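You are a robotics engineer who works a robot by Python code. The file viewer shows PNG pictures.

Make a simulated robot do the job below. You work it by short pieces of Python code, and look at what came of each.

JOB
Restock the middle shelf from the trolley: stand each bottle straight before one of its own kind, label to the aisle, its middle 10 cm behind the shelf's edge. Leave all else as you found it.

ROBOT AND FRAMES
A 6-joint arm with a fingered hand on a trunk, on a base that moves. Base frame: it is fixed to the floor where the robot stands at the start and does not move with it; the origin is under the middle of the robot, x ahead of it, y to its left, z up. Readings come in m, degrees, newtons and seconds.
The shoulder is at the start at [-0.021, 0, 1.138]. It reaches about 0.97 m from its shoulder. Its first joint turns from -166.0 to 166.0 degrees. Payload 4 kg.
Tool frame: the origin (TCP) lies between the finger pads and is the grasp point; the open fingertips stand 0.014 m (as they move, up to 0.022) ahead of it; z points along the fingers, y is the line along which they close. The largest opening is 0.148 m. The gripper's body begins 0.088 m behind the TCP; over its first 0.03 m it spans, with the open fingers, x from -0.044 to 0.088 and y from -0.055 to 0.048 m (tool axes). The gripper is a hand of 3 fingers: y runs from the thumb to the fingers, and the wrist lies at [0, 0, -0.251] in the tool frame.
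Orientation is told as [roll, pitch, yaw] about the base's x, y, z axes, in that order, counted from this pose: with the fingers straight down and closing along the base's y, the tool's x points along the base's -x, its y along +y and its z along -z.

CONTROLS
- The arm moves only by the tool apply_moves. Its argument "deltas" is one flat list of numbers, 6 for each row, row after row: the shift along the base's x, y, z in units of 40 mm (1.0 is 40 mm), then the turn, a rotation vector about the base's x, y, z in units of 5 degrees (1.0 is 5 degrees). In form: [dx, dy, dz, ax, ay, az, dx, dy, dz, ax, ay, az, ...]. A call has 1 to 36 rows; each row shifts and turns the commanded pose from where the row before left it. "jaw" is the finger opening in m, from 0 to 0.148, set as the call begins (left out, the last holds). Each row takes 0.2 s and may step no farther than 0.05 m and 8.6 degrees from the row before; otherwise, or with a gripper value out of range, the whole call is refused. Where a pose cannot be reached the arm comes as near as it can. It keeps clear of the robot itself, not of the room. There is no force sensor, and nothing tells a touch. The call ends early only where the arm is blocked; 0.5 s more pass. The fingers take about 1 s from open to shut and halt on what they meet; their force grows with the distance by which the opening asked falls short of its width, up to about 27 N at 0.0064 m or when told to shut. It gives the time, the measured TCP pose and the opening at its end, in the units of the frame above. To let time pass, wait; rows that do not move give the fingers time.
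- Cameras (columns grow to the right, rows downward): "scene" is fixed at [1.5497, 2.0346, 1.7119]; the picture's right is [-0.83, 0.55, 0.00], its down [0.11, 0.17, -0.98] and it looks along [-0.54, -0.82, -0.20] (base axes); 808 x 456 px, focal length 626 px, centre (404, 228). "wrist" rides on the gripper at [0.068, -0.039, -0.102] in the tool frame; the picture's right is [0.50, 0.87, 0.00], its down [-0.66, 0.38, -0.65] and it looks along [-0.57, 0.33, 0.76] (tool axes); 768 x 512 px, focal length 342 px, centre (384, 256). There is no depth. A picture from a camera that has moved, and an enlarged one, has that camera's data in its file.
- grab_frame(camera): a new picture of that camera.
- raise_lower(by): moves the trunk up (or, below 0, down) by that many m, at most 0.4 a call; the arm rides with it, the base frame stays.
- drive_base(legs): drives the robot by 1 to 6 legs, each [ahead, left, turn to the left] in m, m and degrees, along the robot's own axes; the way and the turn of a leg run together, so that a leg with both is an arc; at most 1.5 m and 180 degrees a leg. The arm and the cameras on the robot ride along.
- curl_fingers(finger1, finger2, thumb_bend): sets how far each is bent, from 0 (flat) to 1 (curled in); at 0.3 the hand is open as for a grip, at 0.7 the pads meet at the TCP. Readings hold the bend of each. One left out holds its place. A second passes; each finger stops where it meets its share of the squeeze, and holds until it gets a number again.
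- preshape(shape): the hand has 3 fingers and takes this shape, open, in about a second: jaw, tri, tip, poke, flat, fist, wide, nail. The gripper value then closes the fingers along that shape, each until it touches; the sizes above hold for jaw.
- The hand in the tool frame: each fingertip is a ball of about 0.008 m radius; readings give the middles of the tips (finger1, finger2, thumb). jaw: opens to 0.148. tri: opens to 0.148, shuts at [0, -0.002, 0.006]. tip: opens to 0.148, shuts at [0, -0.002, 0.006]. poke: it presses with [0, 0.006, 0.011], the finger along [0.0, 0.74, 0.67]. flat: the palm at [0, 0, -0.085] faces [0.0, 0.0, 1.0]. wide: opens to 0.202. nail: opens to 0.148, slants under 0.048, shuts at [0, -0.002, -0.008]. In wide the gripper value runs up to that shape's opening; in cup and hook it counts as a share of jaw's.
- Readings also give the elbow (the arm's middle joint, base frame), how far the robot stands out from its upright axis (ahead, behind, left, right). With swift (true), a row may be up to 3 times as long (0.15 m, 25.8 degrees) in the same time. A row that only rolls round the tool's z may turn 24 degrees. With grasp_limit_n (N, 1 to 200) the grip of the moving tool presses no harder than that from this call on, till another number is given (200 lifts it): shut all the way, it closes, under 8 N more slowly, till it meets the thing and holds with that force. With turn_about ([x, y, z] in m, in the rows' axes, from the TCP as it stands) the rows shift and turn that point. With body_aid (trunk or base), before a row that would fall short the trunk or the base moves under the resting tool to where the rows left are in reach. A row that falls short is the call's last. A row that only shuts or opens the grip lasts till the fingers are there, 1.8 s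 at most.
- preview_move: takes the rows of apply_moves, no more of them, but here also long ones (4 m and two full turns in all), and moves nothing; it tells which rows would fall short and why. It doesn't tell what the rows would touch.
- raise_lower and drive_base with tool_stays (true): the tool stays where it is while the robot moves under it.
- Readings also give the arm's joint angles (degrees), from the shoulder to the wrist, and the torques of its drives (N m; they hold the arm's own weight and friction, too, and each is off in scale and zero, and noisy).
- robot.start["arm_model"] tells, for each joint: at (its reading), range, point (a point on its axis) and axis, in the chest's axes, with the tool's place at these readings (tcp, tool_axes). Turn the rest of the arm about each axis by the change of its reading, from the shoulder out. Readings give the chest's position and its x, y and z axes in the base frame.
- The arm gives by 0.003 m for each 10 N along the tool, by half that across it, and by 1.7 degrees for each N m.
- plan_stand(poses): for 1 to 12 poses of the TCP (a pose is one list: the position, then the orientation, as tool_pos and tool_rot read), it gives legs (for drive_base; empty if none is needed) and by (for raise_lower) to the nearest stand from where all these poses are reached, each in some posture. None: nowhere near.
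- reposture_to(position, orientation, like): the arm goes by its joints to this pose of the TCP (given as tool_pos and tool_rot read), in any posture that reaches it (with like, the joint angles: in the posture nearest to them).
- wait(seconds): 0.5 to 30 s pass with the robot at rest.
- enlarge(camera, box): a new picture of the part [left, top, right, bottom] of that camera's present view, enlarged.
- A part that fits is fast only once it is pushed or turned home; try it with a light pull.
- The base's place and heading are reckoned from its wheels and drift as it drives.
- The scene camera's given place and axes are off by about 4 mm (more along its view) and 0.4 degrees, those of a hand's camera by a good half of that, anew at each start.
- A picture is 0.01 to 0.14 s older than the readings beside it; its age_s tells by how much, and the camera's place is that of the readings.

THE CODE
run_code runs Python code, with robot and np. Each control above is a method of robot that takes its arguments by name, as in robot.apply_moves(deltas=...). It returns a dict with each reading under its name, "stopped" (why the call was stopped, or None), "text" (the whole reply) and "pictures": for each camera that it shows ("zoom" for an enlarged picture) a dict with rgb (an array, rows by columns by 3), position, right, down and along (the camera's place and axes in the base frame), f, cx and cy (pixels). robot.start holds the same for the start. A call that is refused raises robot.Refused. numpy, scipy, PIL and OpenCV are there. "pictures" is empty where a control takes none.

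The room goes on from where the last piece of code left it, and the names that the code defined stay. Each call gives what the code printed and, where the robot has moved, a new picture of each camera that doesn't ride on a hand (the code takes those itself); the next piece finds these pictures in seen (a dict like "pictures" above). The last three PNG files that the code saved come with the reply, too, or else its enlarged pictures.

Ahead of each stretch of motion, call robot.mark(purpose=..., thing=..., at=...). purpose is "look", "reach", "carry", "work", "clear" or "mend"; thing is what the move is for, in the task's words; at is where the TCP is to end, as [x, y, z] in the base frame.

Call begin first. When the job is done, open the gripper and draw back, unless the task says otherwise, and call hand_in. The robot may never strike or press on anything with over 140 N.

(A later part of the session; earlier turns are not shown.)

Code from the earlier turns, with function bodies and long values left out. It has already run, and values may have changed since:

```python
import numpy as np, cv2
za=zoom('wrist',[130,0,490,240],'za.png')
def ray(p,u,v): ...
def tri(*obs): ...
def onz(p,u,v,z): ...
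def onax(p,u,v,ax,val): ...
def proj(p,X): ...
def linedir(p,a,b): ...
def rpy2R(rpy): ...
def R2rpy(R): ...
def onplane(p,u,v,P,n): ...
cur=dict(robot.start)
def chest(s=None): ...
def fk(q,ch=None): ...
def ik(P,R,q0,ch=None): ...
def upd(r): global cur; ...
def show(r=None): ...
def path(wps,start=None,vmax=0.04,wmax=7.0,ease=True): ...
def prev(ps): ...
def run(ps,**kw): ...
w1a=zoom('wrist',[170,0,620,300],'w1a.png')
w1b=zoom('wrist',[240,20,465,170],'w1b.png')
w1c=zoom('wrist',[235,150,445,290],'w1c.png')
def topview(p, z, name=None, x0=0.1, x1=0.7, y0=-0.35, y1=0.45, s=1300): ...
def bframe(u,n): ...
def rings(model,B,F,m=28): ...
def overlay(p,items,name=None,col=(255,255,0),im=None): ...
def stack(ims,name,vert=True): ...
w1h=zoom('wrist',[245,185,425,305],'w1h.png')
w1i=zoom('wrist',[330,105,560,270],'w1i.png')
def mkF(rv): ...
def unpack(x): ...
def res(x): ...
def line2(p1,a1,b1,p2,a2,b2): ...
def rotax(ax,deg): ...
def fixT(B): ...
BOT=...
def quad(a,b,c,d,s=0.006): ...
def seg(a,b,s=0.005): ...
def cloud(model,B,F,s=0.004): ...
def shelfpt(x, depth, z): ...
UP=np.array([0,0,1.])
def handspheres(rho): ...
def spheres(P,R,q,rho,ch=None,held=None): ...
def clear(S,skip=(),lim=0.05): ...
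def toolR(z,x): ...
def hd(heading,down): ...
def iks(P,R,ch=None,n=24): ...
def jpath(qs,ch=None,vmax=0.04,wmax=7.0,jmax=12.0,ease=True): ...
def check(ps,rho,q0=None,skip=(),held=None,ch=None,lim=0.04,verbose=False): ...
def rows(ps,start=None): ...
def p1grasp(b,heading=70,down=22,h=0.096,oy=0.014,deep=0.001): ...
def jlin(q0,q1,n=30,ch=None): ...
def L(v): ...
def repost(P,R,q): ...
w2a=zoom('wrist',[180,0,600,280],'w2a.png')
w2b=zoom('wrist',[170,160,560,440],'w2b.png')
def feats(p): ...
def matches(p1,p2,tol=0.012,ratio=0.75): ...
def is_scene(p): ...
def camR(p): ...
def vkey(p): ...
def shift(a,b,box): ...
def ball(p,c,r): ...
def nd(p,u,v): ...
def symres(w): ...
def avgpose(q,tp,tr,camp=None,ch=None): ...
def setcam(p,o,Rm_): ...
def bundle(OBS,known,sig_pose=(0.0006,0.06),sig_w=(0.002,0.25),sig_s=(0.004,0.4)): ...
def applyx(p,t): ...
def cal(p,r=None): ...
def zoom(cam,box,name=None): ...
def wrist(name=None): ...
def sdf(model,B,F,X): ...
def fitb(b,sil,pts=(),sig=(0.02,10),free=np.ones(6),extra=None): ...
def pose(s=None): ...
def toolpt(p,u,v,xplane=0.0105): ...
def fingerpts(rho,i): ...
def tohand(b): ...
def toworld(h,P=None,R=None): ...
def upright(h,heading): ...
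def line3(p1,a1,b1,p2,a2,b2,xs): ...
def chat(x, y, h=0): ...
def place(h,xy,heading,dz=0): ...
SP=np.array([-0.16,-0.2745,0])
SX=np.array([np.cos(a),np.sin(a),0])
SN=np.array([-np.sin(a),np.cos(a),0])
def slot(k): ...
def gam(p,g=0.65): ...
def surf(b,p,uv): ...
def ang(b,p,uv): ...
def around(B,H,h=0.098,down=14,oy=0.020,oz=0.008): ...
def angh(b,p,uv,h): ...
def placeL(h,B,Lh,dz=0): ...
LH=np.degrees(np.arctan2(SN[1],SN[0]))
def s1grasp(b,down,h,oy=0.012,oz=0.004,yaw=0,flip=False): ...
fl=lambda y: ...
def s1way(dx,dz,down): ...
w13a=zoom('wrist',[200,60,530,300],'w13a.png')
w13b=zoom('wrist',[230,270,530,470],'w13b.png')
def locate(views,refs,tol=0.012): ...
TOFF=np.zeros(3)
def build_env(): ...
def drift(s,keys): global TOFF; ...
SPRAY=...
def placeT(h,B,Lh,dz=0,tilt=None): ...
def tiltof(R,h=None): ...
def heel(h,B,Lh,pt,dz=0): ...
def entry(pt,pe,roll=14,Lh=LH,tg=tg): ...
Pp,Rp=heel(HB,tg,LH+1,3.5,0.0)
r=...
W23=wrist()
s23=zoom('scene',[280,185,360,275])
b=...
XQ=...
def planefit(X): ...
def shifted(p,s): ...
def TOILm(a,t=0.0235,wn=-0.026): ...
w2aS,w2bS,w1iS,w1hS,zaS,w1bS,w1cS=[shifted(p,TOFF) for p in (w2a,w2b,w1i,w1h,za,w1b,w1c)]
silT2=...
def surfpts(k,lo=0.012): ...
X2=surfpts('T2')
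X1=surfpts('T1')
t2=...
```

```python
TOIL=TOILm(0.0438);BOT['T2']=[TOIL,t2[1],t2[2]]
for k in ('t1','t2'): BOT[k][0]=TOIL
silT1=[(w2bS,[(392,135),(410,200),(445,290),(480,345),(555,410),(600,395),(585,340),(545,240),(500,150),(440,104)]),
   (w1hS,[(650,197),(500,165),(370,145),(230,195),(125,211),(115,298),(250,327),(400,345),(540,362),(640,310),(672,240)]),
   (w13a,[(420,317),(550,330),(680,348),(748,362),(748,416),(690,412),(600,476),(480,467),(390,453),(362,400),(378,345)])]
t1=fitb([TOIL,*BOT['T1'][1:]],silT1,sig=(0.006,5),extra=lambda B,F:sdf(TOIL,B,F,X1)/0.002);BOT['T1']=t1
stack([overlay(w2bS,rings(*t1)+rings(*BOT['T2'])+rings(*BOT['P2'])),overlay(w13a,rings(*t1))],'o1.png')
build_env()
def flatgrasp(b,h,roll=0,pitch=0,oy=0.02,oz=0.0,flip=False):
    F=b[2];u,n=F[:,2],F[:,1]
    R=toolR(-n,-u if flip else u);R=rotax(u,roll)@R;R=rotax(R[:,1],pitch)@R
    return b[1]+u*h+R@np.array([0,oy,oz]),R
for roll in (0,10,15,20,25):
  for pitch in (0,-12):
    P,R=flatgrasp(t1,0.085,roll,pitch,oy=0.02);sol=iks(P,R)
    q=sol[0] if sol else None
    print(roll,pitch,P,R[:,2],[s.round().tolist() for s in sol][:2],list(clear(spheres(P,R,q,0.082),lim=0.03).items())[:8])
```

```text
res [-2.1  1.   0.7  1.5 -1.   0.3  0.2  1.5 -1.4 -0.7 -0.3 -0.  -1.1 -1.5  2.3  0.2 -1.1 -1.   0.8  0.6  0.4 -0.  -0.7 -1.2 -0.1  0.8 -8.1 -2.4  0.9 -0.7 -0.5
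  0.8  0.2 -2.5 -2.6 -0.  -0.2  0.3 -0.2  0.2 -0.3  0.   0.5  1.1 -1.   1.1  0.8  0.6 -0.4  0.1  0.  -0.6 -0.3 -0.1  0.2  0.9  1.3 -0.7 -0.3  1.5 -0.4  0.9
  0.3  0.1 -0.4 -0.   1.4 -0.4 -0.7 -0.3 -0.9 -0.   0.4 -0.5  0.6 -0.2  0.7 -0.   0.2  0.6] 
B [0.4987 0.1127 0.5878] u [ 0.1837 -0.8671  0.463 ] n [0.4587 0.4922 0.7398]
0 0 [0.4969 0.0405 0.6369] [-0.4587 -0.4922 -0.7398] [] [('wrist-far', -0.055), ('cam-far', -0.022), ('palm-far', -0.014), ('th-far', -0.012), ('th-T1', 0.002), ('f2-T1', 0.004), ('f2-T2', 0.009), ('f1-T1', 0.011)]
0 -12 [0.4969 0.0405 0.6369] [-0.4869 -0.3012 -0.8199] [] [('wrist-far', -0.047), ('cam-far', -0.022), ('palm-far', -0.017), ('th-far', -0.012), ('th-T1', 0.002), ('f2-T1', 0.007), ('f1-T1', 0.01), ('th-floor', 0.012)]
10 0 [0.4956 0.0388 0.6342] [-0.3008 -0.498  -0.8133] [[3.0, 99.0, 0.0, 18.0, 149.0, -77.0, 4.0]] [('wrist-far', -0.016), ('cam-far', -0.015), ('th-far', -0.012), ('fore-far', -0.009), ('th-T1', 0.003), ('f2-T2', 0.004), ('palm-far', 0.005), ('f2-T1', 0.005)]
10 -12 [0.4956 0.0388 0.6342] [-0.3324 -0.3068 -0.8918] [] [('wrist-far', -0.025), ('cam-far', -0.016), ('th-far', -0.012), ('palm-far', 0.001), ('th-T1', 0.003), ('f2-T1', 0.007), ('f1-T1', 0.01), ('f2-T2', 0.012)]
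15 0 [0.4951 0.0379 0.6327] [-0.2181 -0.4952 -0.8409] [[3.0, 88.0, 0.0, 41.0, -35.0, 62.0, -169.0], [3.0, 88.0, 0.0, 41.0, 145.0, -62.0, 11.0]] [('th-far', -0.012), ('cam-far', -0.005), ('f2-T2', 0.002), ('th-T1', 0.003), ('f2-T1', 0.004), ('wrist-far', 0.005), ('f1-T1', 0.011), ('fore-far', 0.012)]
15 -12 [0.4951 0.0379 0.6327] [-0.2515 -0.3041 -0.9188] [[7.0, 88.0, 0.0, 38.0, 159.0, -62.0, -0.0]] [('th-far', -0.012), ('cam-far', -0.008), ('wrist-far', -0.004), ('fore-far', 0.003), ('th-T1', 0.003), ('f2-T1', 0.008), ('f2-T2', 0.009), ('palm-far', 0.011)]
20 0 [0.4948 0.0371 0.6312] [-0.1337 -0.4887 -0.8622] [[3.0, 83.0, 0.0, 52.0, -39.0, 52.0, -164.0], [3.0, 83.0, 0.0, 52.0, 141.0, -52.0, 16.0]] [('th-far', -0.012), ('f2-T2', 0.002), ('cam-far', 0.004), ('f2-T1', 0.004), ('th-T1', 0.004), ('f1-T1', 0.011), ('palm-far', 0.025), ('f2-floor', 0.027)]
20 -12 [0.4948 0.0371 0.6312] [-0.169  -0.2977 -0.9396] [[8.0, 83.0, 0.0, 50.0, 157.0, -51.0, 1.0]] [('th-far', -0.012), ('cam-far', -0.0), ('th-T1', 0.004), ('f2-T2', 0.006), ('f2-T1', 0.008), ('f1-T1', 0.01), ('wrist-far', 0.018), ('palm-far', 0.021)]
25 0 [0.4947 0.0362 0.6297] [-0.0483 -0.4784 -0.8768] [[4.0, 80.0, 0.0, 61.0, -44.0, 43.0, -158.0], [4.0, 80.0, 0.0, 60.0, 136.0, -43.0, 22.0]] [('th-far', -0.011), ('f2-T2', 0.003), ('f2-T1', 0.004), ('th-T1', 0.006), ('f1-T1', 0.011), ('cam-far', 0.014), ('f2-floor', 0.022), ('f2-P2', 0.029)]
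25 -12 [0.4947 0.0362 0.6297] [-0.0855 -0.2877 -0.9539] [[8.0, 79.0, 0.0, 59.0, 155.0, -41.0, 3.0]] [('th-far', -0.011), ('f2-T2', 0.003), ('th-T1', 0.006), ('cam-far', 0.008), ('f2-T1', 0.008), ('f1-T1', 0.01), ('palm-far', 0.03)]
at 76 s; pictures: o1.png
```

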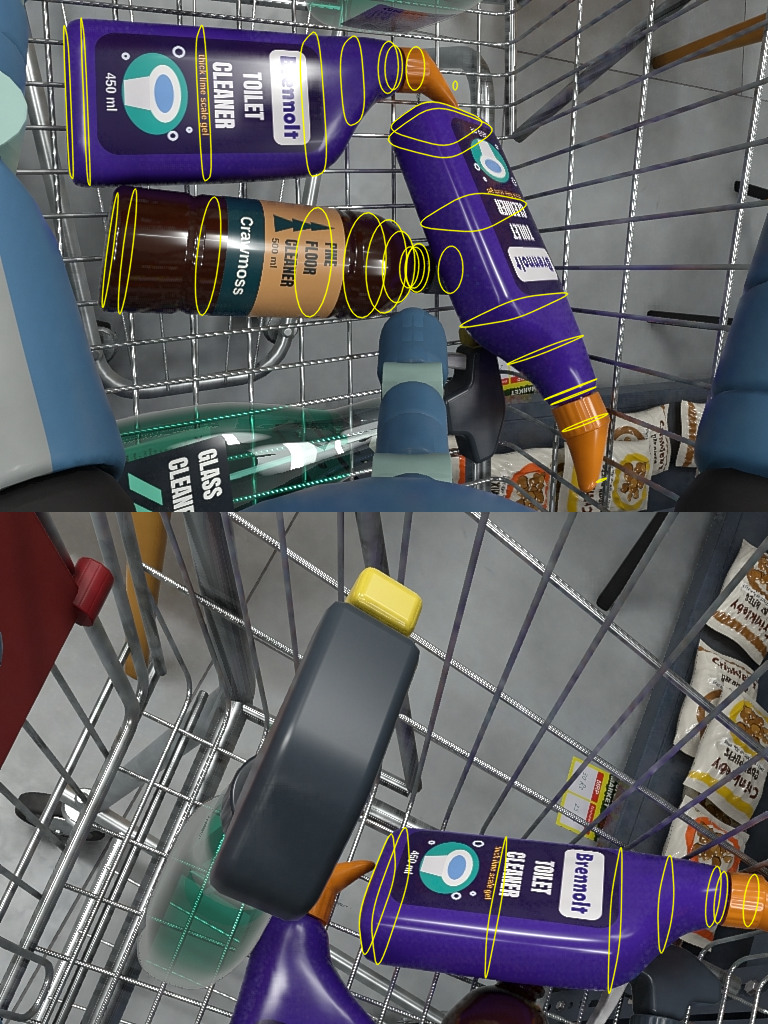

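```python
XS2=XQ[(np.abs(XQ[:,0]-0.33)<0.07)&(np.abs(XQ[:,1]+0.1)<0.045)&(np.abs(XQ[:,2]-0.63)<0.012)];print(len(XS2))
silS2=[(w1bS,[(225,85),(185,220),(175,330),(180,440),(420,200),(385,280),(330,390),(290,450),(290,68),(380,105)]),(w1cS,[(183,150),(248,170),(195,70),(290,70)]),(w2bS,[(150,422),(250,405),(340,404),(380,402)]),
       (w13b,[(537,385),(570,280),(615,180),(642,85),(703,85),(706,180),(720,300),(726,420)])]
s2=fitb(BOT['S2'],silS2,sig=(0.006,4),extra=lambda B,F:np.r_[sdf(SPRAY,B,F,XS2[::2])/0.002,(F[1,1]-0.085)/0.02]);BOT['S2']=s2;build_env()
stack([overlay(shifted(w1a,TOFF),rings(*s2)),overlay(w13b,rings(*s2))],'o1.png')
for pitch in (0,6):
    Pg,Rg=flatgrasp(s2,0.095,0,pitch,oy=0.021,oz=0.0);sol=iks(Pg,Rg);print(Pg,Rg[:,2],[s.round().tolist() for s in sol],clear(spheres(Pg,Rg,sol[0],0.082),lim=0.03))
    h_=[SPRAY,Rg.T@(s2[1]-Pg),Rg.T@s2[2]];P,R=placeT(h_,slot('g2'),LH);sol=iks(P,R);print('  place',P,R[:,2],[s.round().tolist() for s in sol],clear(spheres(P,R,sol[0],0.082),lim=0.03))
```

```text
42
res [-0.3 -1.9 -1.5 -1.8  2.7 -2.5 -2.3 -0.7 -1.3  0.2 -0.9  0.   0.6 -0.  -5.5 -0.5  2.4 -1.2 -0.   2.2  2.2 -0.3 -0.3  3.   3.1  0.6  0.5  0.4 -1.   0.3 -0.2
  0.6  0.  -0.7  0.5  0.1 -0.5 -0.2  0.4 -0.  -0.9 -0.4 -0.2  0.3  0.  -0.4 -0.   0.1] 
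B [ 0.263  -0.1109  0.6086] u [ 0.9895  0.1437 -0.0121] n [-0.0006  0.088   0.9961]
[ 0.3601 -0.118   0.6092] [ 0.0006 -0.088  -0.9961] [[32.0, 74.0, 0.0, 80.0, -2.0, 18.0, 53.0]] {'f2-front': 0.002, 'th-S2': 0.004, 'f2-S2': 0.006, 'f1-floor': 0.011, 'f2-floor': 0.011, 'th-floor': 0.011, 'f1-front': 0.02, 'th-P2': 0.023, 'f1-S2': 0.025}
  place [ 0.2316 -0.3903  1.1   ] [-0.0401 -0.9992 -0.    ] [[46.0, 37.0, 0.0, 111.0, -128.0, 69.0, -108.0], [46.0, 37.0, 0.0, 111.0, 52.0, -69.0, 72.0]] {'f2-shelf': 0.014, 'th-S1': 0.025}
[ 0.3601 -0.118   0.6092] [ 0.104  -0.0725 -0.9919] [[33.0, 73.0, 0.0, 84.0, -161.0, -11.0, -150.0], [33.0, 73.0, 0.0, 84.0, 19.0, 11.0, 30.0]] {'f2-front': -0.001, 'th-S2': 0.003, 'f2-floor': 0.004, 'f2-S2': 0.004, 'th-floor': 0.011, 'f1-floor': 0.019, 'th-P2': 0.023, 'f1-front': 0.024, 'f1-S2': 0.027}
  place [ 0.2316 -0.3903  1.1   ] [-0.0399 -0.9937  0.1045] [[46.0, 41.0, 0.0, 110.0, -131.0, 76.0, -105.0], [45.0, 41.0, 0.0, 110.0, 49.0, -76.0, 75.0]] {'f2-shelf': 0.015, 'th-S1': 0.025}
at 76 s; pictures: o1.png
```

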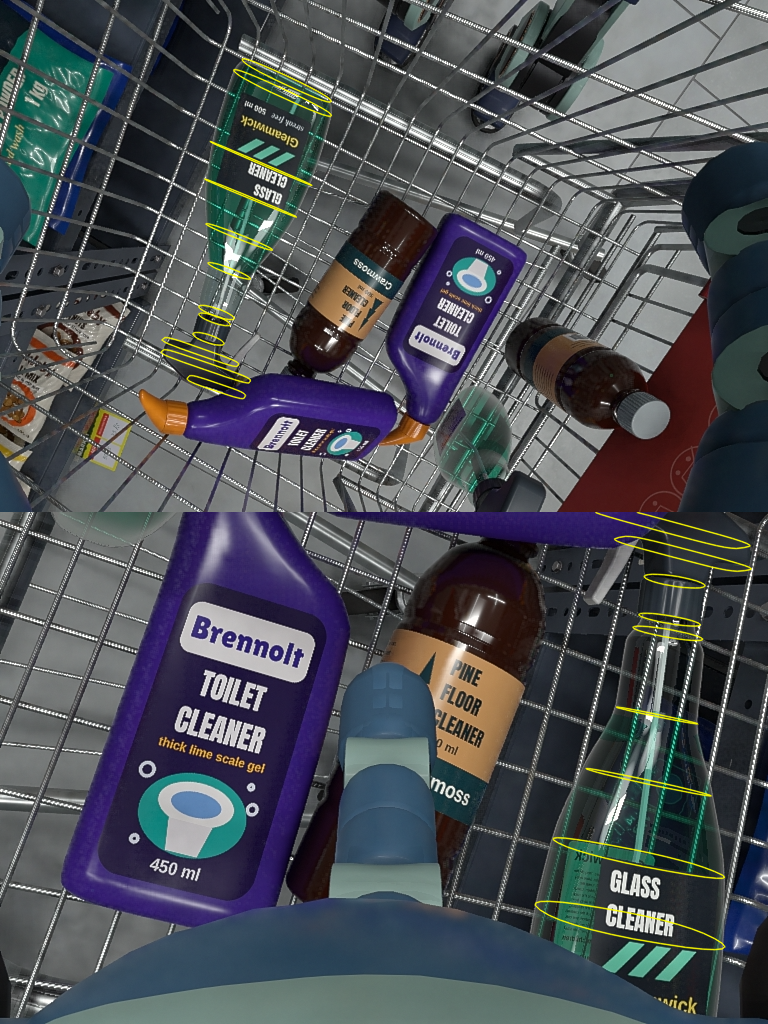

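```python
Pg,Rg=flatgrasp(s2,0.096,0,-5,oy=0.019,oz=0.001);qg=iks(Pg,Rg)[0];print(qg,clear(spheres(Pg,Rg,qg,0.082),lim=0.03))
Ppre=Pg-Rg[:,2]*0.17;qpre,_=ik(Ppre,Rg,qg);print(Ppre,qpre)
Pc,Rc=pose()
RA=toolR(hd(-14,30),UP);PA=np.array([0.43,-0.03,1.02])
o1=[(Pc+[-0.035,0.002,-0.003],toolR(hd(-1,19),UP)),(Pc+[-0.078,0.010,-0.005],toolR(hd(-2,14),UP)),(Pc+[-0.088,0.07,-0.003],toolR(hd(-3,13),UP)),(Pc+[-0.075,0.19,0.0],toolR(hd(-6,15),UP))]
ps=path(o1+[(PA,RA)],vmax=0.036,wmax=5);qA=check(ps,0.069,lim=0.04,verbose=True);prev(ps)
pj=jlin(qA,qpre);check(pj,0.082,q0=qA,lim=0.07);print(np.array([x[0] for x in pj[::4]]))
```

```text
[30.0464 75.1657  0.     75.3508 -9.433  25.2861 60.809 ] {'f1-floor': 0.004, 'f2-S2': 0.005, 'th-S2': 0.005, 'f2-front': 0.006, 'th-floor': 0.01, 'f2-floor': 0.016, 'f1-front': 0.019, 'th-P2': 0.021, 'f1-S2': 0.023}
[ 0.3752 -0.0989  0.7766] [28.8319 52.6811  0.     89.7456 -7.4803 33.3865 59.7354]
0 [ 0.373 -0.417  1.12 ] [ 71.  50.   0.  64. -96. -64. 164.] 0.0 [('th-S1', 0.015), ('f2-S1', 0.021), ('fore-upper', 0.025)]
1 [ 0.351 -0.415  1.118] [ 73.  50.   0.  67. -93. -68. 156.] 0.0 [('th-S1', 0.022), ('fore-upper', 0.028), ('f1-S1', 0.029)]
2 [ 0.318 -0.412  1.116] [ 76.  49.   0.  73. -89. -71. 150.] 0.0 [('fore-upper', 0.03)]
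3 [ 0.298 -0.391  1.116] [ 77.  46.   0.  82. -86. -74. 143.] 0.0 [('wrist-P1', 0.031), ('fore-upper', 0.035), ('fore-P1', 0.038)]
4 [ 0.294 -0.357  1.118] [ 77.  41.   0.  91. -84. -74. 138.] 0.0 [('wrist-P1', 0.032), ('fore-P1', 0.039)]
5 [ 0.294 -0.322  1.119] [ 76.  36.   0. 100. -81. -73. 134.] 0.0 []
6 [ 0.297 -0.288  1.12 ] [ 74.  32.   0. 108. -79. -71. 130.] 0.0 []
7 [ 0.302 -0.254  1.121] [ 72.  28.   0. 115. -76. -70. 127.] 0.0 []
8 [ 0.308 -0.22   1.121] [ 70.  24.   0. 121. -73. -68. 125.] 0.0 []
9 [ 0.317 -0.187  1.117] [ 66.  20.   0. 126. -69. -64. 123.] 0.0 []
10 [ 0.33  -0.157  1.108] [ 61.  17.   0. 131. -64. -60. 121.] 0.0 []
11 [ 0.345 -0.128  1.096] [ 56.  15.   0. 134. -58. -55. 119.] 0.0 []
12 [ 0.362 -0.102  1.082] [ 50.  14.   0. 136. -51. -52. 115.] 0.0 []
13 [ 0.381 -0.079  1.065] [ 44.  15.   0. 137. -43. -48. 112.] 0.0 []
14 [ 0.401 -0.057  1.047] [ 38.  17.   0. 136. -34. -46. 108.] 0.0 []
15 [ 0.421 -0.037  1.028] [ 32.  19.   0. 135. -26. -43. 104.] 0.0 []
16 [ 0.43 -0.03  1.02] [ 30.  20.   0. 134. -23. -42. 102.] 0.0 []
17 rows; end q [ 29.9  20.    0.  134.2 -22.9 -42.3 102.5] max joint step 9.5 ik err 0.0 [('th-S1', (0.015, 0)), ('f2-S1', (0.021, 0)), ('fore-upper', (0.025, 0)), ('f1-S1', (0.029, 0)), ('wrist-P1', (0.031, 3)), ('fore-P1', (0.038, 3)), ('cam-S1', (0.039, 0))]
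17 rows: every row is in reach
fingertips at the last pose, as now bent (base frame): [[0.456, -0.072, 1.069], [0.399, -0.057, 0.966], [0.453, 0.036, 1.018]]
30 rows; end q [28.8 52.7  0.  89.7 -7.5 33.4 59.7] max joint step 2.5 ik err 0.0 []
[[ 0.4318 -0.0366  1.0097]
 [ 0.4356 -0.0603  0.9692]
 [ 0.4343 -0.0797  0.9305]
 [ 0.4287 -0.0942  0.8941]
 [ 0.4195 -0.1036  0.8605]
 [ 0.4077 -0.1077  0.8303]
 [ 0.3939 -0.1067  0.8038]
 [ 0.379  -0.101   0.7815]]
at 76 s; pictures: scene
```

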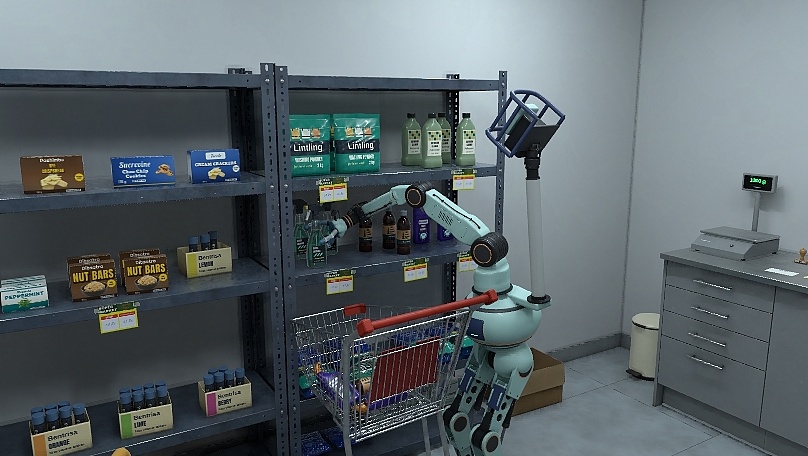

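```python
d=rows(ps)
r=upd(robot.apply_moves(deltas=L(d[:9].ravel())));show(r)
robot.mark(purpose='reach',thing='lying glass cleaner bottle',at=L(Pg))
if not r['stopped']:
    r=upd(robot.apply_moves(deltas=L(d[9:].ravel()),jaw=0.148));show(r)
if not r['stopped']: r=repost(Ppre,Rg,qpre)
W24=wrist();overlay(W24,sum([rings(*BOT[k]) for k in ('S2','P2','T2')],[]),'o1.png')
s24=zoom('scene',[280,185,440,275],'s24.png')
```

```text
stopped None | pos [0.3079, -0.2224, 1.1214] rot [-0.2, 74.4, 173.7] gap 0.1221 bend [0.38, 0.37, 0.36] q [69.4, 23.6, 0.0, 120.8, -72.8, -67.5, 125.0] base [-0.0622, 0.1961, 0.6] t 78.7
stopped None | pos [0.4301, -0.0302, 1.0209] rot [0.1, 60.0, 166.2] gap 0.1475 bend [0.3, 0.3, 0.3] q [29.8, 19.9, 0.0, 134.2, -22.6, -42.1, 102.2] base [-0.0622, 0.1961, 0.6] t 80.8
stopped None | pos [0.375, -0.0985, 0.7767] rot [4.9, -5.6, -172.2] gap 0.1475 bend [0.3, 0.3, 0.3] q [28.9, 52.6, 0.0, 89.8, -7.2, 33.4, 59.5] base [-0.0622, 0.1961, 0.6] t 82.7
at 83 s; pictures: scene, o1.png, s24.png
```

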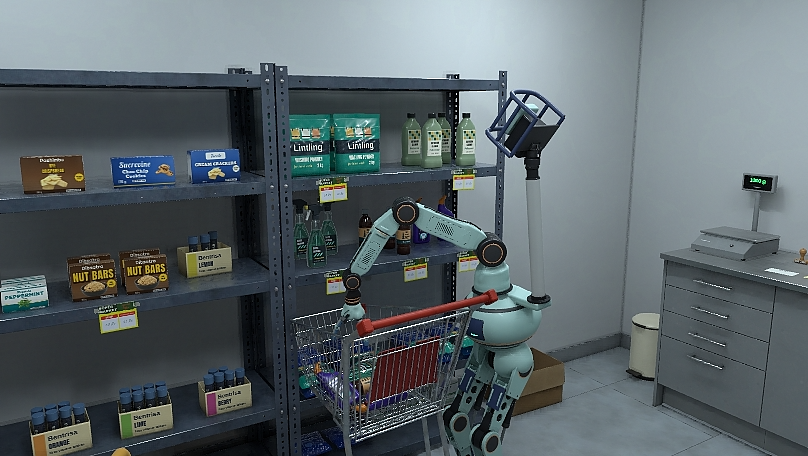

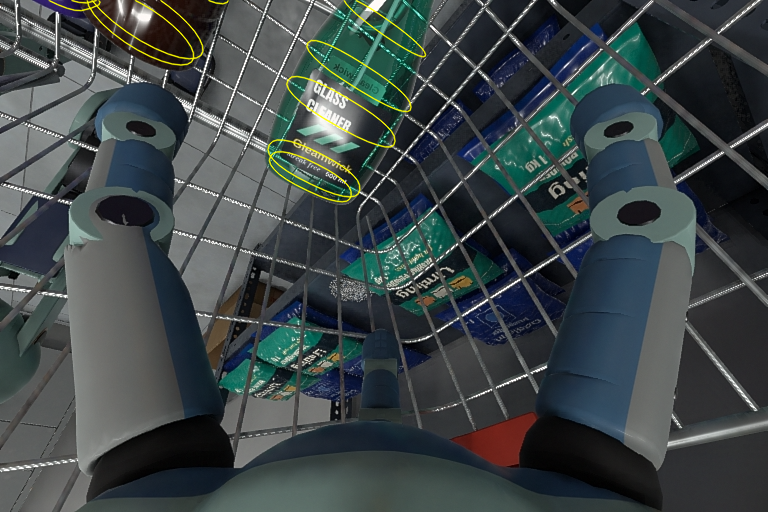

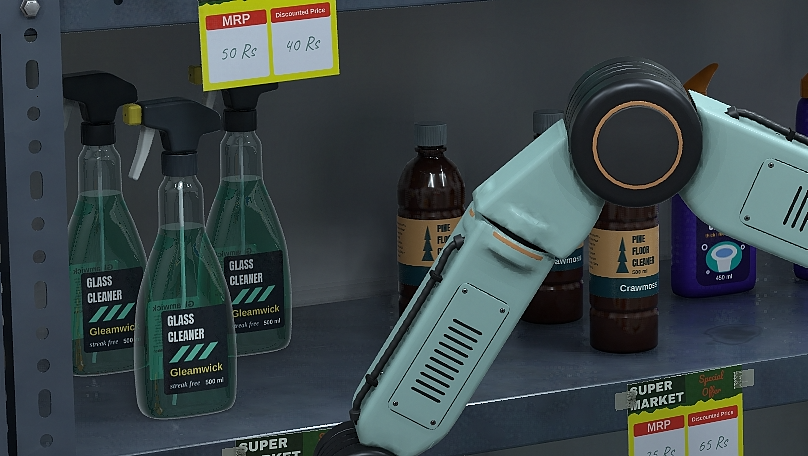

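```python
w24a=zoom('wrist',[200,0,560,260],'w24a.png')
overlay(w24a,rings(*s2)+[seg([0.2,-0.18,0.588],[0.45,-0.18,0.588],0.02)+TOFF],'o1.png',im=gam(w24a))
sft,_=locate([w24a],[(shifted(w1b,TOFF),shifted(w2b,TOFF)),(shifted(w1b,TOFF),w13b)])
```

```text
13 pts, shift [-0.0047 -0.0002] median res mm 0.27
at 83 s; pictures: w24a.png, o1.png
```

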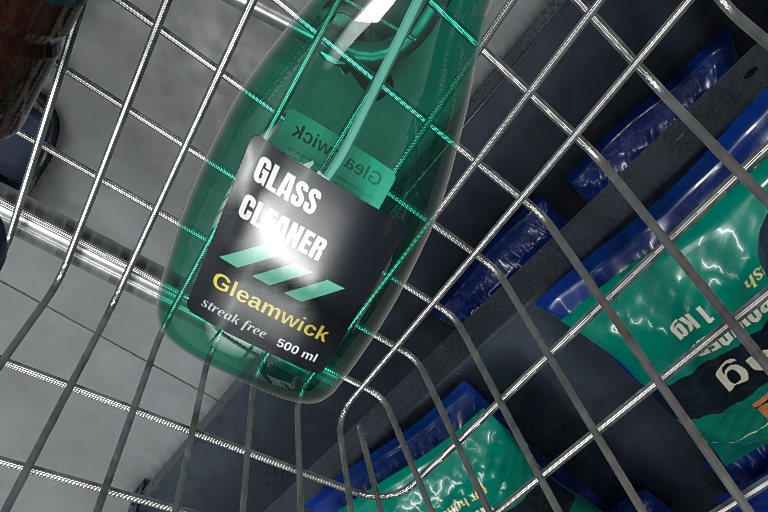

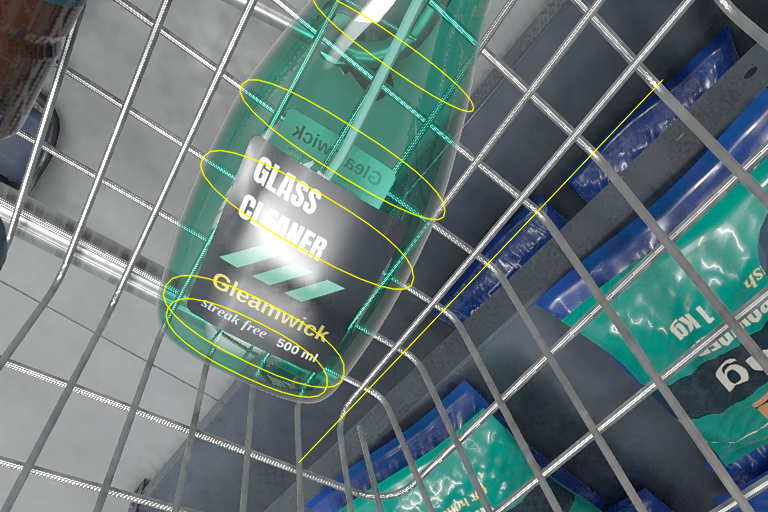

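```python
drift([-0.003,0],['S2','T1','T2','P2'])
SPRAY=[(0.002,0,.039,.022,2.4),(0.012,0,.043,.025,2.4),(0.05,0,.0455,.027,2.4),(0.07,0,.045,.027,2.4),(0.10,0,.0415,.026,2.4),(0.135,0,.031,.022,2.2),(0.167,0,.02,.018,2),(0.208,0,.017,.017,2),(0.215,0,.015,.015,2),(0.235,0,.015,.015,2),(0.25,.003,.037,.012,4),(0.262,-.006,.044,.012,4),(0.279,-.021,.029,.012,4)]
BOT['S2'][0]=SPRAY
s2=fitb(BOT['S2'],[(w24a,[(310,3),(250,75),(200,170),(165,275),(165,330),(215,372),(300,403),(345,380),(410,265),(455,150),(484,20)])],sig=(0.002,1.0),free=np.array([1,1,0,0,0,1]));BOT['S2']=s2;build_env()
Pg,Rg=flatgrasp(s2,0.096,0,-4,oy=0.019,oz=0.001)
ps=path([(Pg-Rg[:,2]*0.05,Rg)],vmax=0.035,ease=False);ps+=path([(Pg,Rg)],start=ps[-1],vmax=0.014);check(ps,0.082,lim=0.02)
r=run(ps);print(pose()[0]-Pg,cur['joint torques'],cur['fingertips'])
W25=wrist();overlay(W25,rings(*s2),'o1.png',im=gam(W25))
if not r['stopped'] and np.linalg.norm(pose()[0]-Pg)<0.004:
    r=upd(robot.apply_moves(deltas=[0.]*6,jaw=0.0));show(r);print(cur['fingertips'],cur['joint torques'])
W26=wrist();overlay(W26,rings(*s2),'o2.png',im=gam(W26));
```

```text
res [-0.5  0.5 -0.4  0.5 -0.3  0.   0.1  0.9 -1.8  0.3 -0.5] 
B [ 0.2585 -0.1117  0.6086] u [ 0.9876  0.1568 -0.0121] n [-0.0017  0.088   0.9961]
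9 rows; end q [30.5 74.5  0.  77.5 -8.7 22.8 59.1] max joint step 3.9 ik err 0.0 [('f2-S2', (0.004, 8)), ('f2-front', (0.005, 8)), ('f1-floor', (0.005, 8)), ('th-S2', (0.006, 8)), ('th-floor', (0.01, 8)), ('f2-floor', (0.015, 8)), ('th-P2', (0.019, 6))]
stopped None | pos [0.3561, -0.1155, 0.609] rot [5.0, -4.7, -171.3] gap 0.1475 bend [0.3, 0.3, 0.3] q [30.3, 74.5, 0.0, 77.5, -8.9, 22.8, 59.4] base [-0.0622, 0.1961, 0.6] t 84.7
[0.0003 0.0006 0.0004] [0.94, -25.46, -0.2, -3.5, -0.16, -0.09, -0.03] [[0.071, 0.0415, 0.0056], [-0.0713, 0.0408, 0.006], [0.0, -0.0824, 0.0058]]
stopped None | pos [0.3565, -0.1158, 0.6093] rot [5.2, -4.5, -171.2] gap 0.1104 bend [0.41, 0.41, 0.39] q [30.3, 74.4, 0.0, 77.8, -9.0, 22.4, 59.4] base [-0.0622, 0.1961, 0.6] t 86.7
[[0.0537, 0.0314, 0.0054], [-0.0526, 0.0311, 0.0054], [0.0, -0.0687, 0.0051]] [1.01, -22.68, -0.28, -2.92, 0.02, 0.41, -0.05]
at 87 s; pictures: scene, o1.png, o2.png
```

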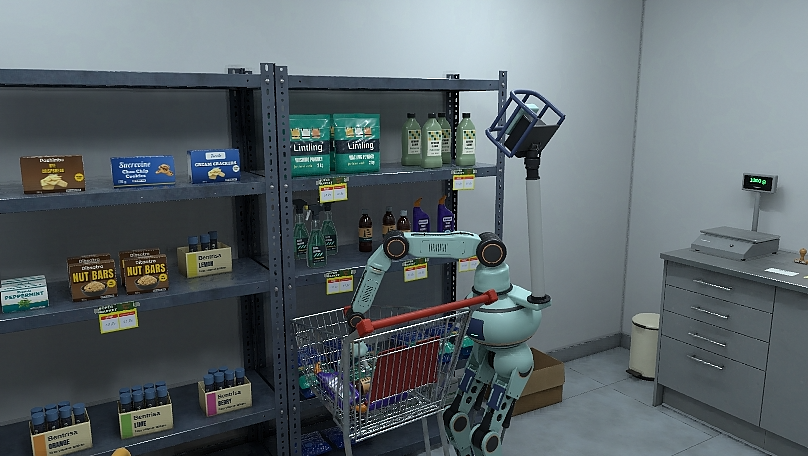

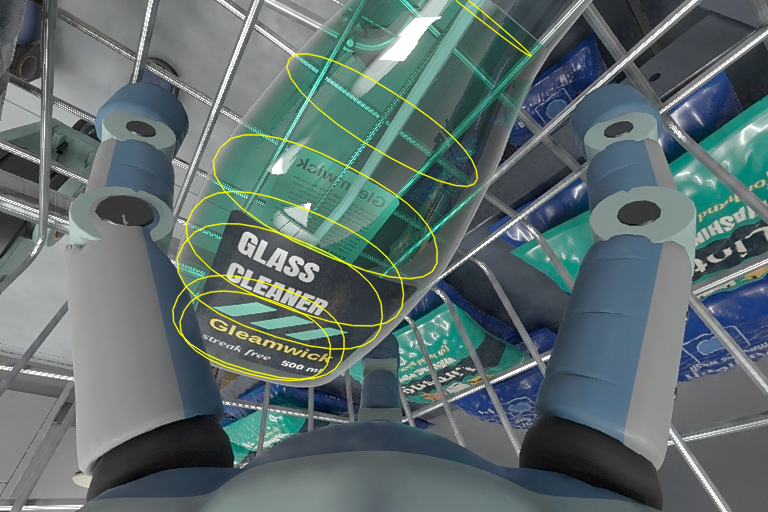

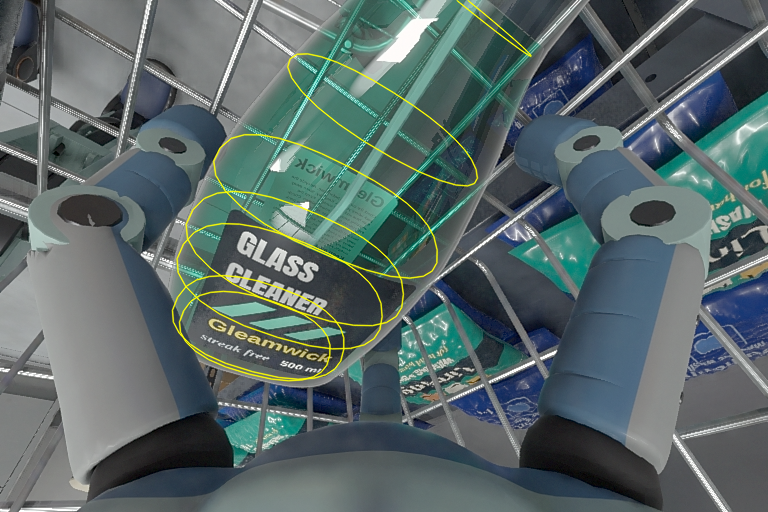

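```python
r=upd(robot.wait(seconds=0.7));show(r);print(cur['fingertips'],cur['joint torques'])
W27=wrist();overlay(W27,rings(*s2),'o2.png',im=gam(W27));
```

```text
stopped None | pos [0.356, -0.1154, 0.6088] rot [5.2, -4.6, -171.2] gap 0.1049 bend [0.46, 0.41, 0.39] q [30.3, 74.5, 0.0, 77.7, -9.0, 22.4, 59.4] base [-0.0622, 0.1961, 0.6] t 87.3
[[0.0464, 0.026, 0.0058], [-0.0536, 0.0312, 0.0065], [0.0, -0.0687, 0.0051]] [1.2, -24.72, -0.28, -3.64, 0.03, 0.06, -0.07]
at 87 s; pictures: scene, o2.png
```

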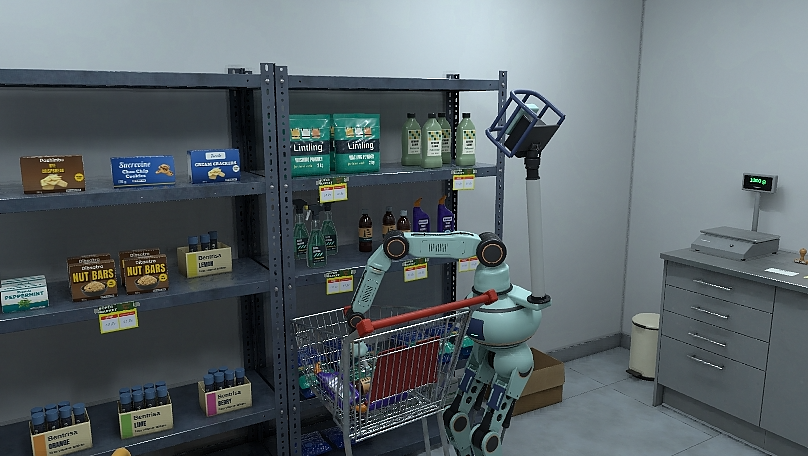

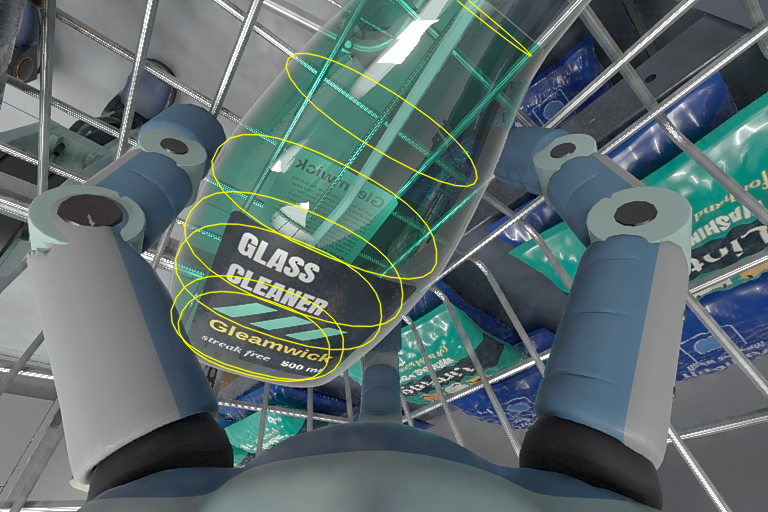

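```python
r=upd(robot.apply_moves(deltas=[0,0,0.04,0,0,0]+[0.]*6*8));show(r);print(cur['fingertips'],cur['joint torques'])
W27=wrist();overlay(W27,rings(*s2),'o2.png',im=gam(W27));
```

```text
stopped None | pos [0.3562, -0.1157, 0.6088] rot [5.2, -4.7, -171.3] gap 0.0763 bend [0.6, 0.53, 0.44] q [30.3, 74.5, 0.0, 77.7, -9.2, 22.5, 59.7] base [-0.0622, 0.1961, 0.6] t 89.7
[[0.0202, 0.0225, 0.0043], [-0.031, 0.0244, 0.0048], [-0.0005, -0.0634, 0.005]] [1.23, -28.06, -0.2, -4.48, -0.17, 0.12, -0.06]
at 90 s; pictures: scene, o2.png
```

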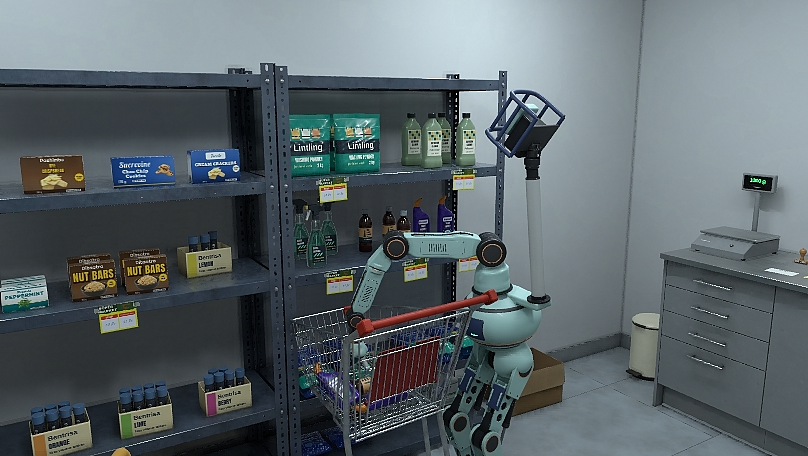

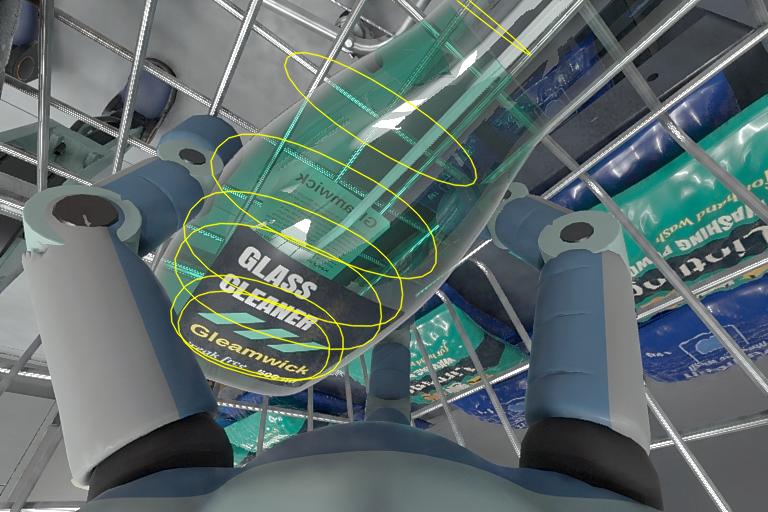

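```python
sil=[(W27,[(440,6),(380,42),(300,100),(240,150),(185,220),(160,265),(205,375),(270,395),(330,380),(410,315),(480,225),(530,150),(570,110),(640,50)])]
b=fitb(s2,sil,sig=(0.008,8),extra=lambda B,F:[((B+F[:,2]*0.09)[2]-0.608)/0.003,(F[2,2]+0.01)/0.02])
s27=zoom('scene',[300,335,400,410]);stack([overlay(W27,rings(*b),im=gam(W27)),overlay(s27,rings(*b))],'o1.png')
HB=tohand(b);HC=cloud(*HB,s=0.006);print(HB[1:]);BOT.pop('S2',None);build_env();RH=[0.03,0.04,0.064]
Pc,Rc=pose();print(clear(spheres(Pc,Rc,cur['joint angles'],RH,held=HC),lim=0.05))
head=b[1]+b[2][:,2]*0.26
def about(P,R,c,Rr,t): return c+Rr@(P-c)+t,Rr@R
for yaw,pit,t in ((0,4,(-0.01,0,0.004)),(-4,10,(-0.03,-0.01,0.008)),(-6,14,(-0.048,-0.015,0.025)),(-6,12,(-0.055,-0.01,0.08))):
    P,R=about(Pc,Rc,head,rotax(UP,yaw)@rotax([0,1,0],pit),np.array(t));q,e=ik(P,R,cur['joint angles']);print(P,q.round(),clear(spheres(P,R,q,RH,held=HC),lim=0.05))
```

```text
res [-0.3  0.7  0.6 -0.3 -0.5  0.4 -0.  -0.2  2.2 -0.5 -0.3 -0.6  0.4  1.1  1.2  0.1] 
B [ 0.2522 -0.1002  0.6123] u [ 0.9999 -0.0068 -0.0088] n [0.0102 0.2395 0.9708]
[array([-0.1008, -0.0306,  0.0012]), array([[-0.1701, -0.0329,  0.9849],
       [ 0.9756, -0.1462,  0.1636],
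       [-0.1386, -0.9887, -0.057 ]])]
{'held-floor': 0.002, 'f1-floor': 0.008, 'th-floor': 0.01, 'f2-floor': 0.013, 'held-far': 0.023, 'f2-front': 0.028, 'held-T1': 0.031, 'held-front': 0.035, 'th-P2': 0.035, 'held-near': 0.036, 'f1-front': 0.039}
[ 0.3466 -0.1149  0.6229] [ 30.  73.   0.  78. -12.  28.  62.] {'held-floor': 0.014, 'f1-floor': 0.021, 'th-floor': 0.025, 'held-near': 0.028, 'f2-floor': 0.03, 'held-T1': 0.033, 'held-far': 0.034, 'f2-front': 0.034, 'th-P2': 0.037, 'held-front': 0.042, 'f1-front': 0.044}
[ 0.3278 -0.1142  0.6431] [ 30.  72.   0.  77. -13.  36.  66.] {'held-near': 0.014, 'held-floor': 0.015, 'held-front': 0.035, 'f1-floor': 0.038, 'th-P2': 0.042, 'f2-front': 0.046, 'held-T1': 0.046, 'th-floor': 0.047, 'f1-front': 0.049}
[ 0.312  -0.114   0.6707] [ 30.  69.   0.  79. -14.  41.  68.] {'held-near': 0.004, 'held-floor': 0.031, 'held-front': 0.036, 'held-T1': 0.05}
[ 0.3038 -0.1089  0.7204] [ 31.  60.   0.  88. -14.  38.  67.] {'held-near': 0.002, 'held-T1': 0.049}
at 90 s; pictures: o1.png
```

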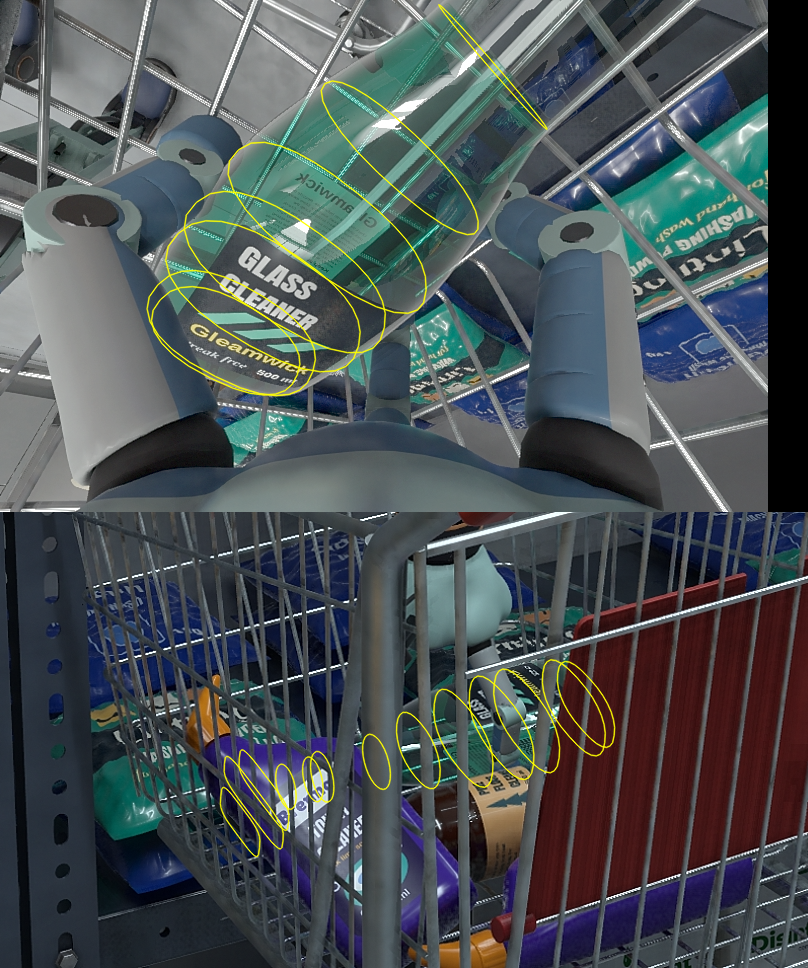

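```python
W_=[about(Pc,Rc,head,rotax(UP,yaw)@rotax([0,1,0],pit),np.array(t)) for yaw,pit,t in ((0,3,(-0.003,-0.003,0.006)),(-4,9,(-0.014,-0.016,0.014)),(-12,9,(-0.026,-0.028,0.04)),(-15,3,(-0.026,-0.024,0.125)))]
ps=path(W_,vmax=0.016,wmax=3.5);check(ps,RH,held=HC,lim=0.04,verbose=True);prev(ps)
```

```text
0 [ 0.355 -0.117  0.617] [ 30.  74.   0.  77. -10.  26.  60.] 0.0 [('held-floor', 0.012), ('f1-floor', 0.016), ('th-floor', 0.019)]
1 [ 0.351 -0.119  0.63 ] [ 30.  73.   0.  76. -12.  30.  62.] 0.0 [('held-floor', 0.018), ('f1-floor', 0.027), ('held-far', 0.03)]
2 [ 0.346 -0.12   0.641] [ 30.  72.   0.  75. -12.  35.  64.] 0.0 [('held-floor', 0.02), ('held-near', 0.03), ('held-front', 0.033)]
3 [ 0.341 -0.119  0.652] [ 30.  71.   0.  75. -12.  37.  66.] 0.0 [('held-floor', 0.026), ('held-near', 0.027), ('held-front', 0.03)]
4 [ 0.335 -0.115  0.662] [ 30.  69.   0.  78. -11.  37.  69.] 0.0 [('held-near', 0.024), ('held-front', 0.03), ('held-floor', 0.036)]
5 [ 0.333 -0.11   0.674] [ 30.  67.   0.  80. -10.  37.  71.] 0.0 [('held-near', 0.024), ('held-front', 0.032), ('held-T1', 0.038)]
6 [ 0.332 -0.106  0.689] [30. 64.  0. 83. -9. 35. 71.] 0.0 [('held-near', 0.026), ('held-T1', 0.031)]
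7 [ 0.332 -0.103  0.705] [31. 62.  0. 87. -9. 34. 72.] 0.0 [('held-near', 0.028), ('held-T1', 0.03)]
8 [ 0.332 -0.101  0.72 ] [31. 59.  0. 89. -8. 32. 72.] 0.0 [('held-near', 0.029), ('held-T1', 0.033)]
9 [ 0.332 -0.099  0.735] [31. 56.  0. 92. -8. 31. 72.] 0.0 [('held-near', 0.031), ('held-T1', 0.039)]
10 [ 0.332 -0.098  0.741] [31. 55.  0. 93. -8. 31. 72.] 0.0 [('held-near', 0.032)]
11 rows; end q [30.7 55.5  0.  92.9 -7.7 31.  72.2] max joint step 4.9 ik err 0.0 [('held-floor', (0.012, 0)), ('f1-floor', (0.016, 0)), ('th-floor', (0.019, 0)), ('f2-floor', (0.022, 0)), ('held-near', (0.024, 4)), ('held-far', (0.025, 0)), ('f2-front', (0.03, 0)), ('held-T1', (0.03, 0)), ('held-front', (0.03, 3))]
11 rows: every row is in reach
fingertips at the last pose, as now bent (base frame): [[0.35, -0.124, 0.739], [0.299, -0.12, 0.744], [0.338, -0.036, 0.732]]
at 90 s; pictures: scene
```

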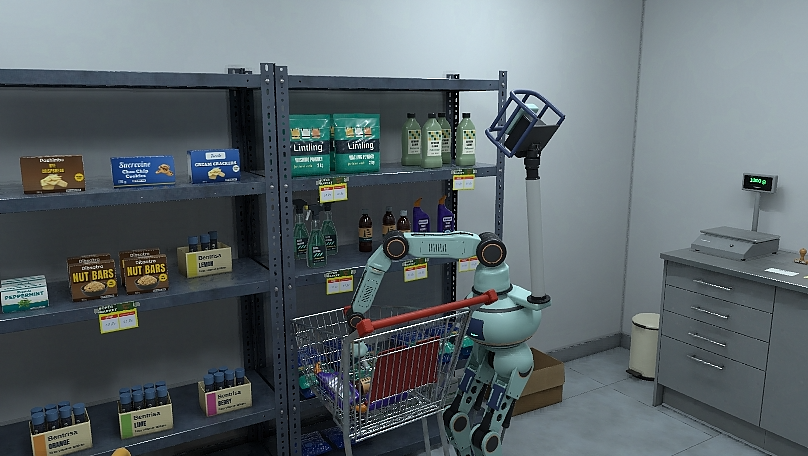

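```python
robot.mark(purpose='carry',thing='glass cleaner bottle',at=L(slot('g2')+[-0.02,0,0.10]))
r=run(ps);print(cur['fingertips'],cur['joint torques'])
b=toworld(HB);W28=wrist();s28=zoom('scene',[300,325,410,410]);stack([overlay(W28,rings(*b),im=gam(W28)),overlay(s28,rings(*b)+rings(*BOT['T1']))],'o1.png')
```

```text
stopped None | pos [0.3331, -0.0983, 0.7432] rot [4.8, -7.9, 173.9] gap 0.0768 bend [0.61, 0.52, 0.44] q [30.7, 55.3, 0.0, 93.0, -7.7, 31.2, 72.2] base [-0.0622, 0.1961, 0.6] t 92.2
[[0.0171, 0.0223, 0.0036], [-0.0351, 0.0209, 0.0061], [-0.0002, -0.065, 0.0037]] [1.12, -26.15, -0.2, -5.05, -0.13, 0.41, -0.11]
at 92 s; pictures: scene, o1.png
```

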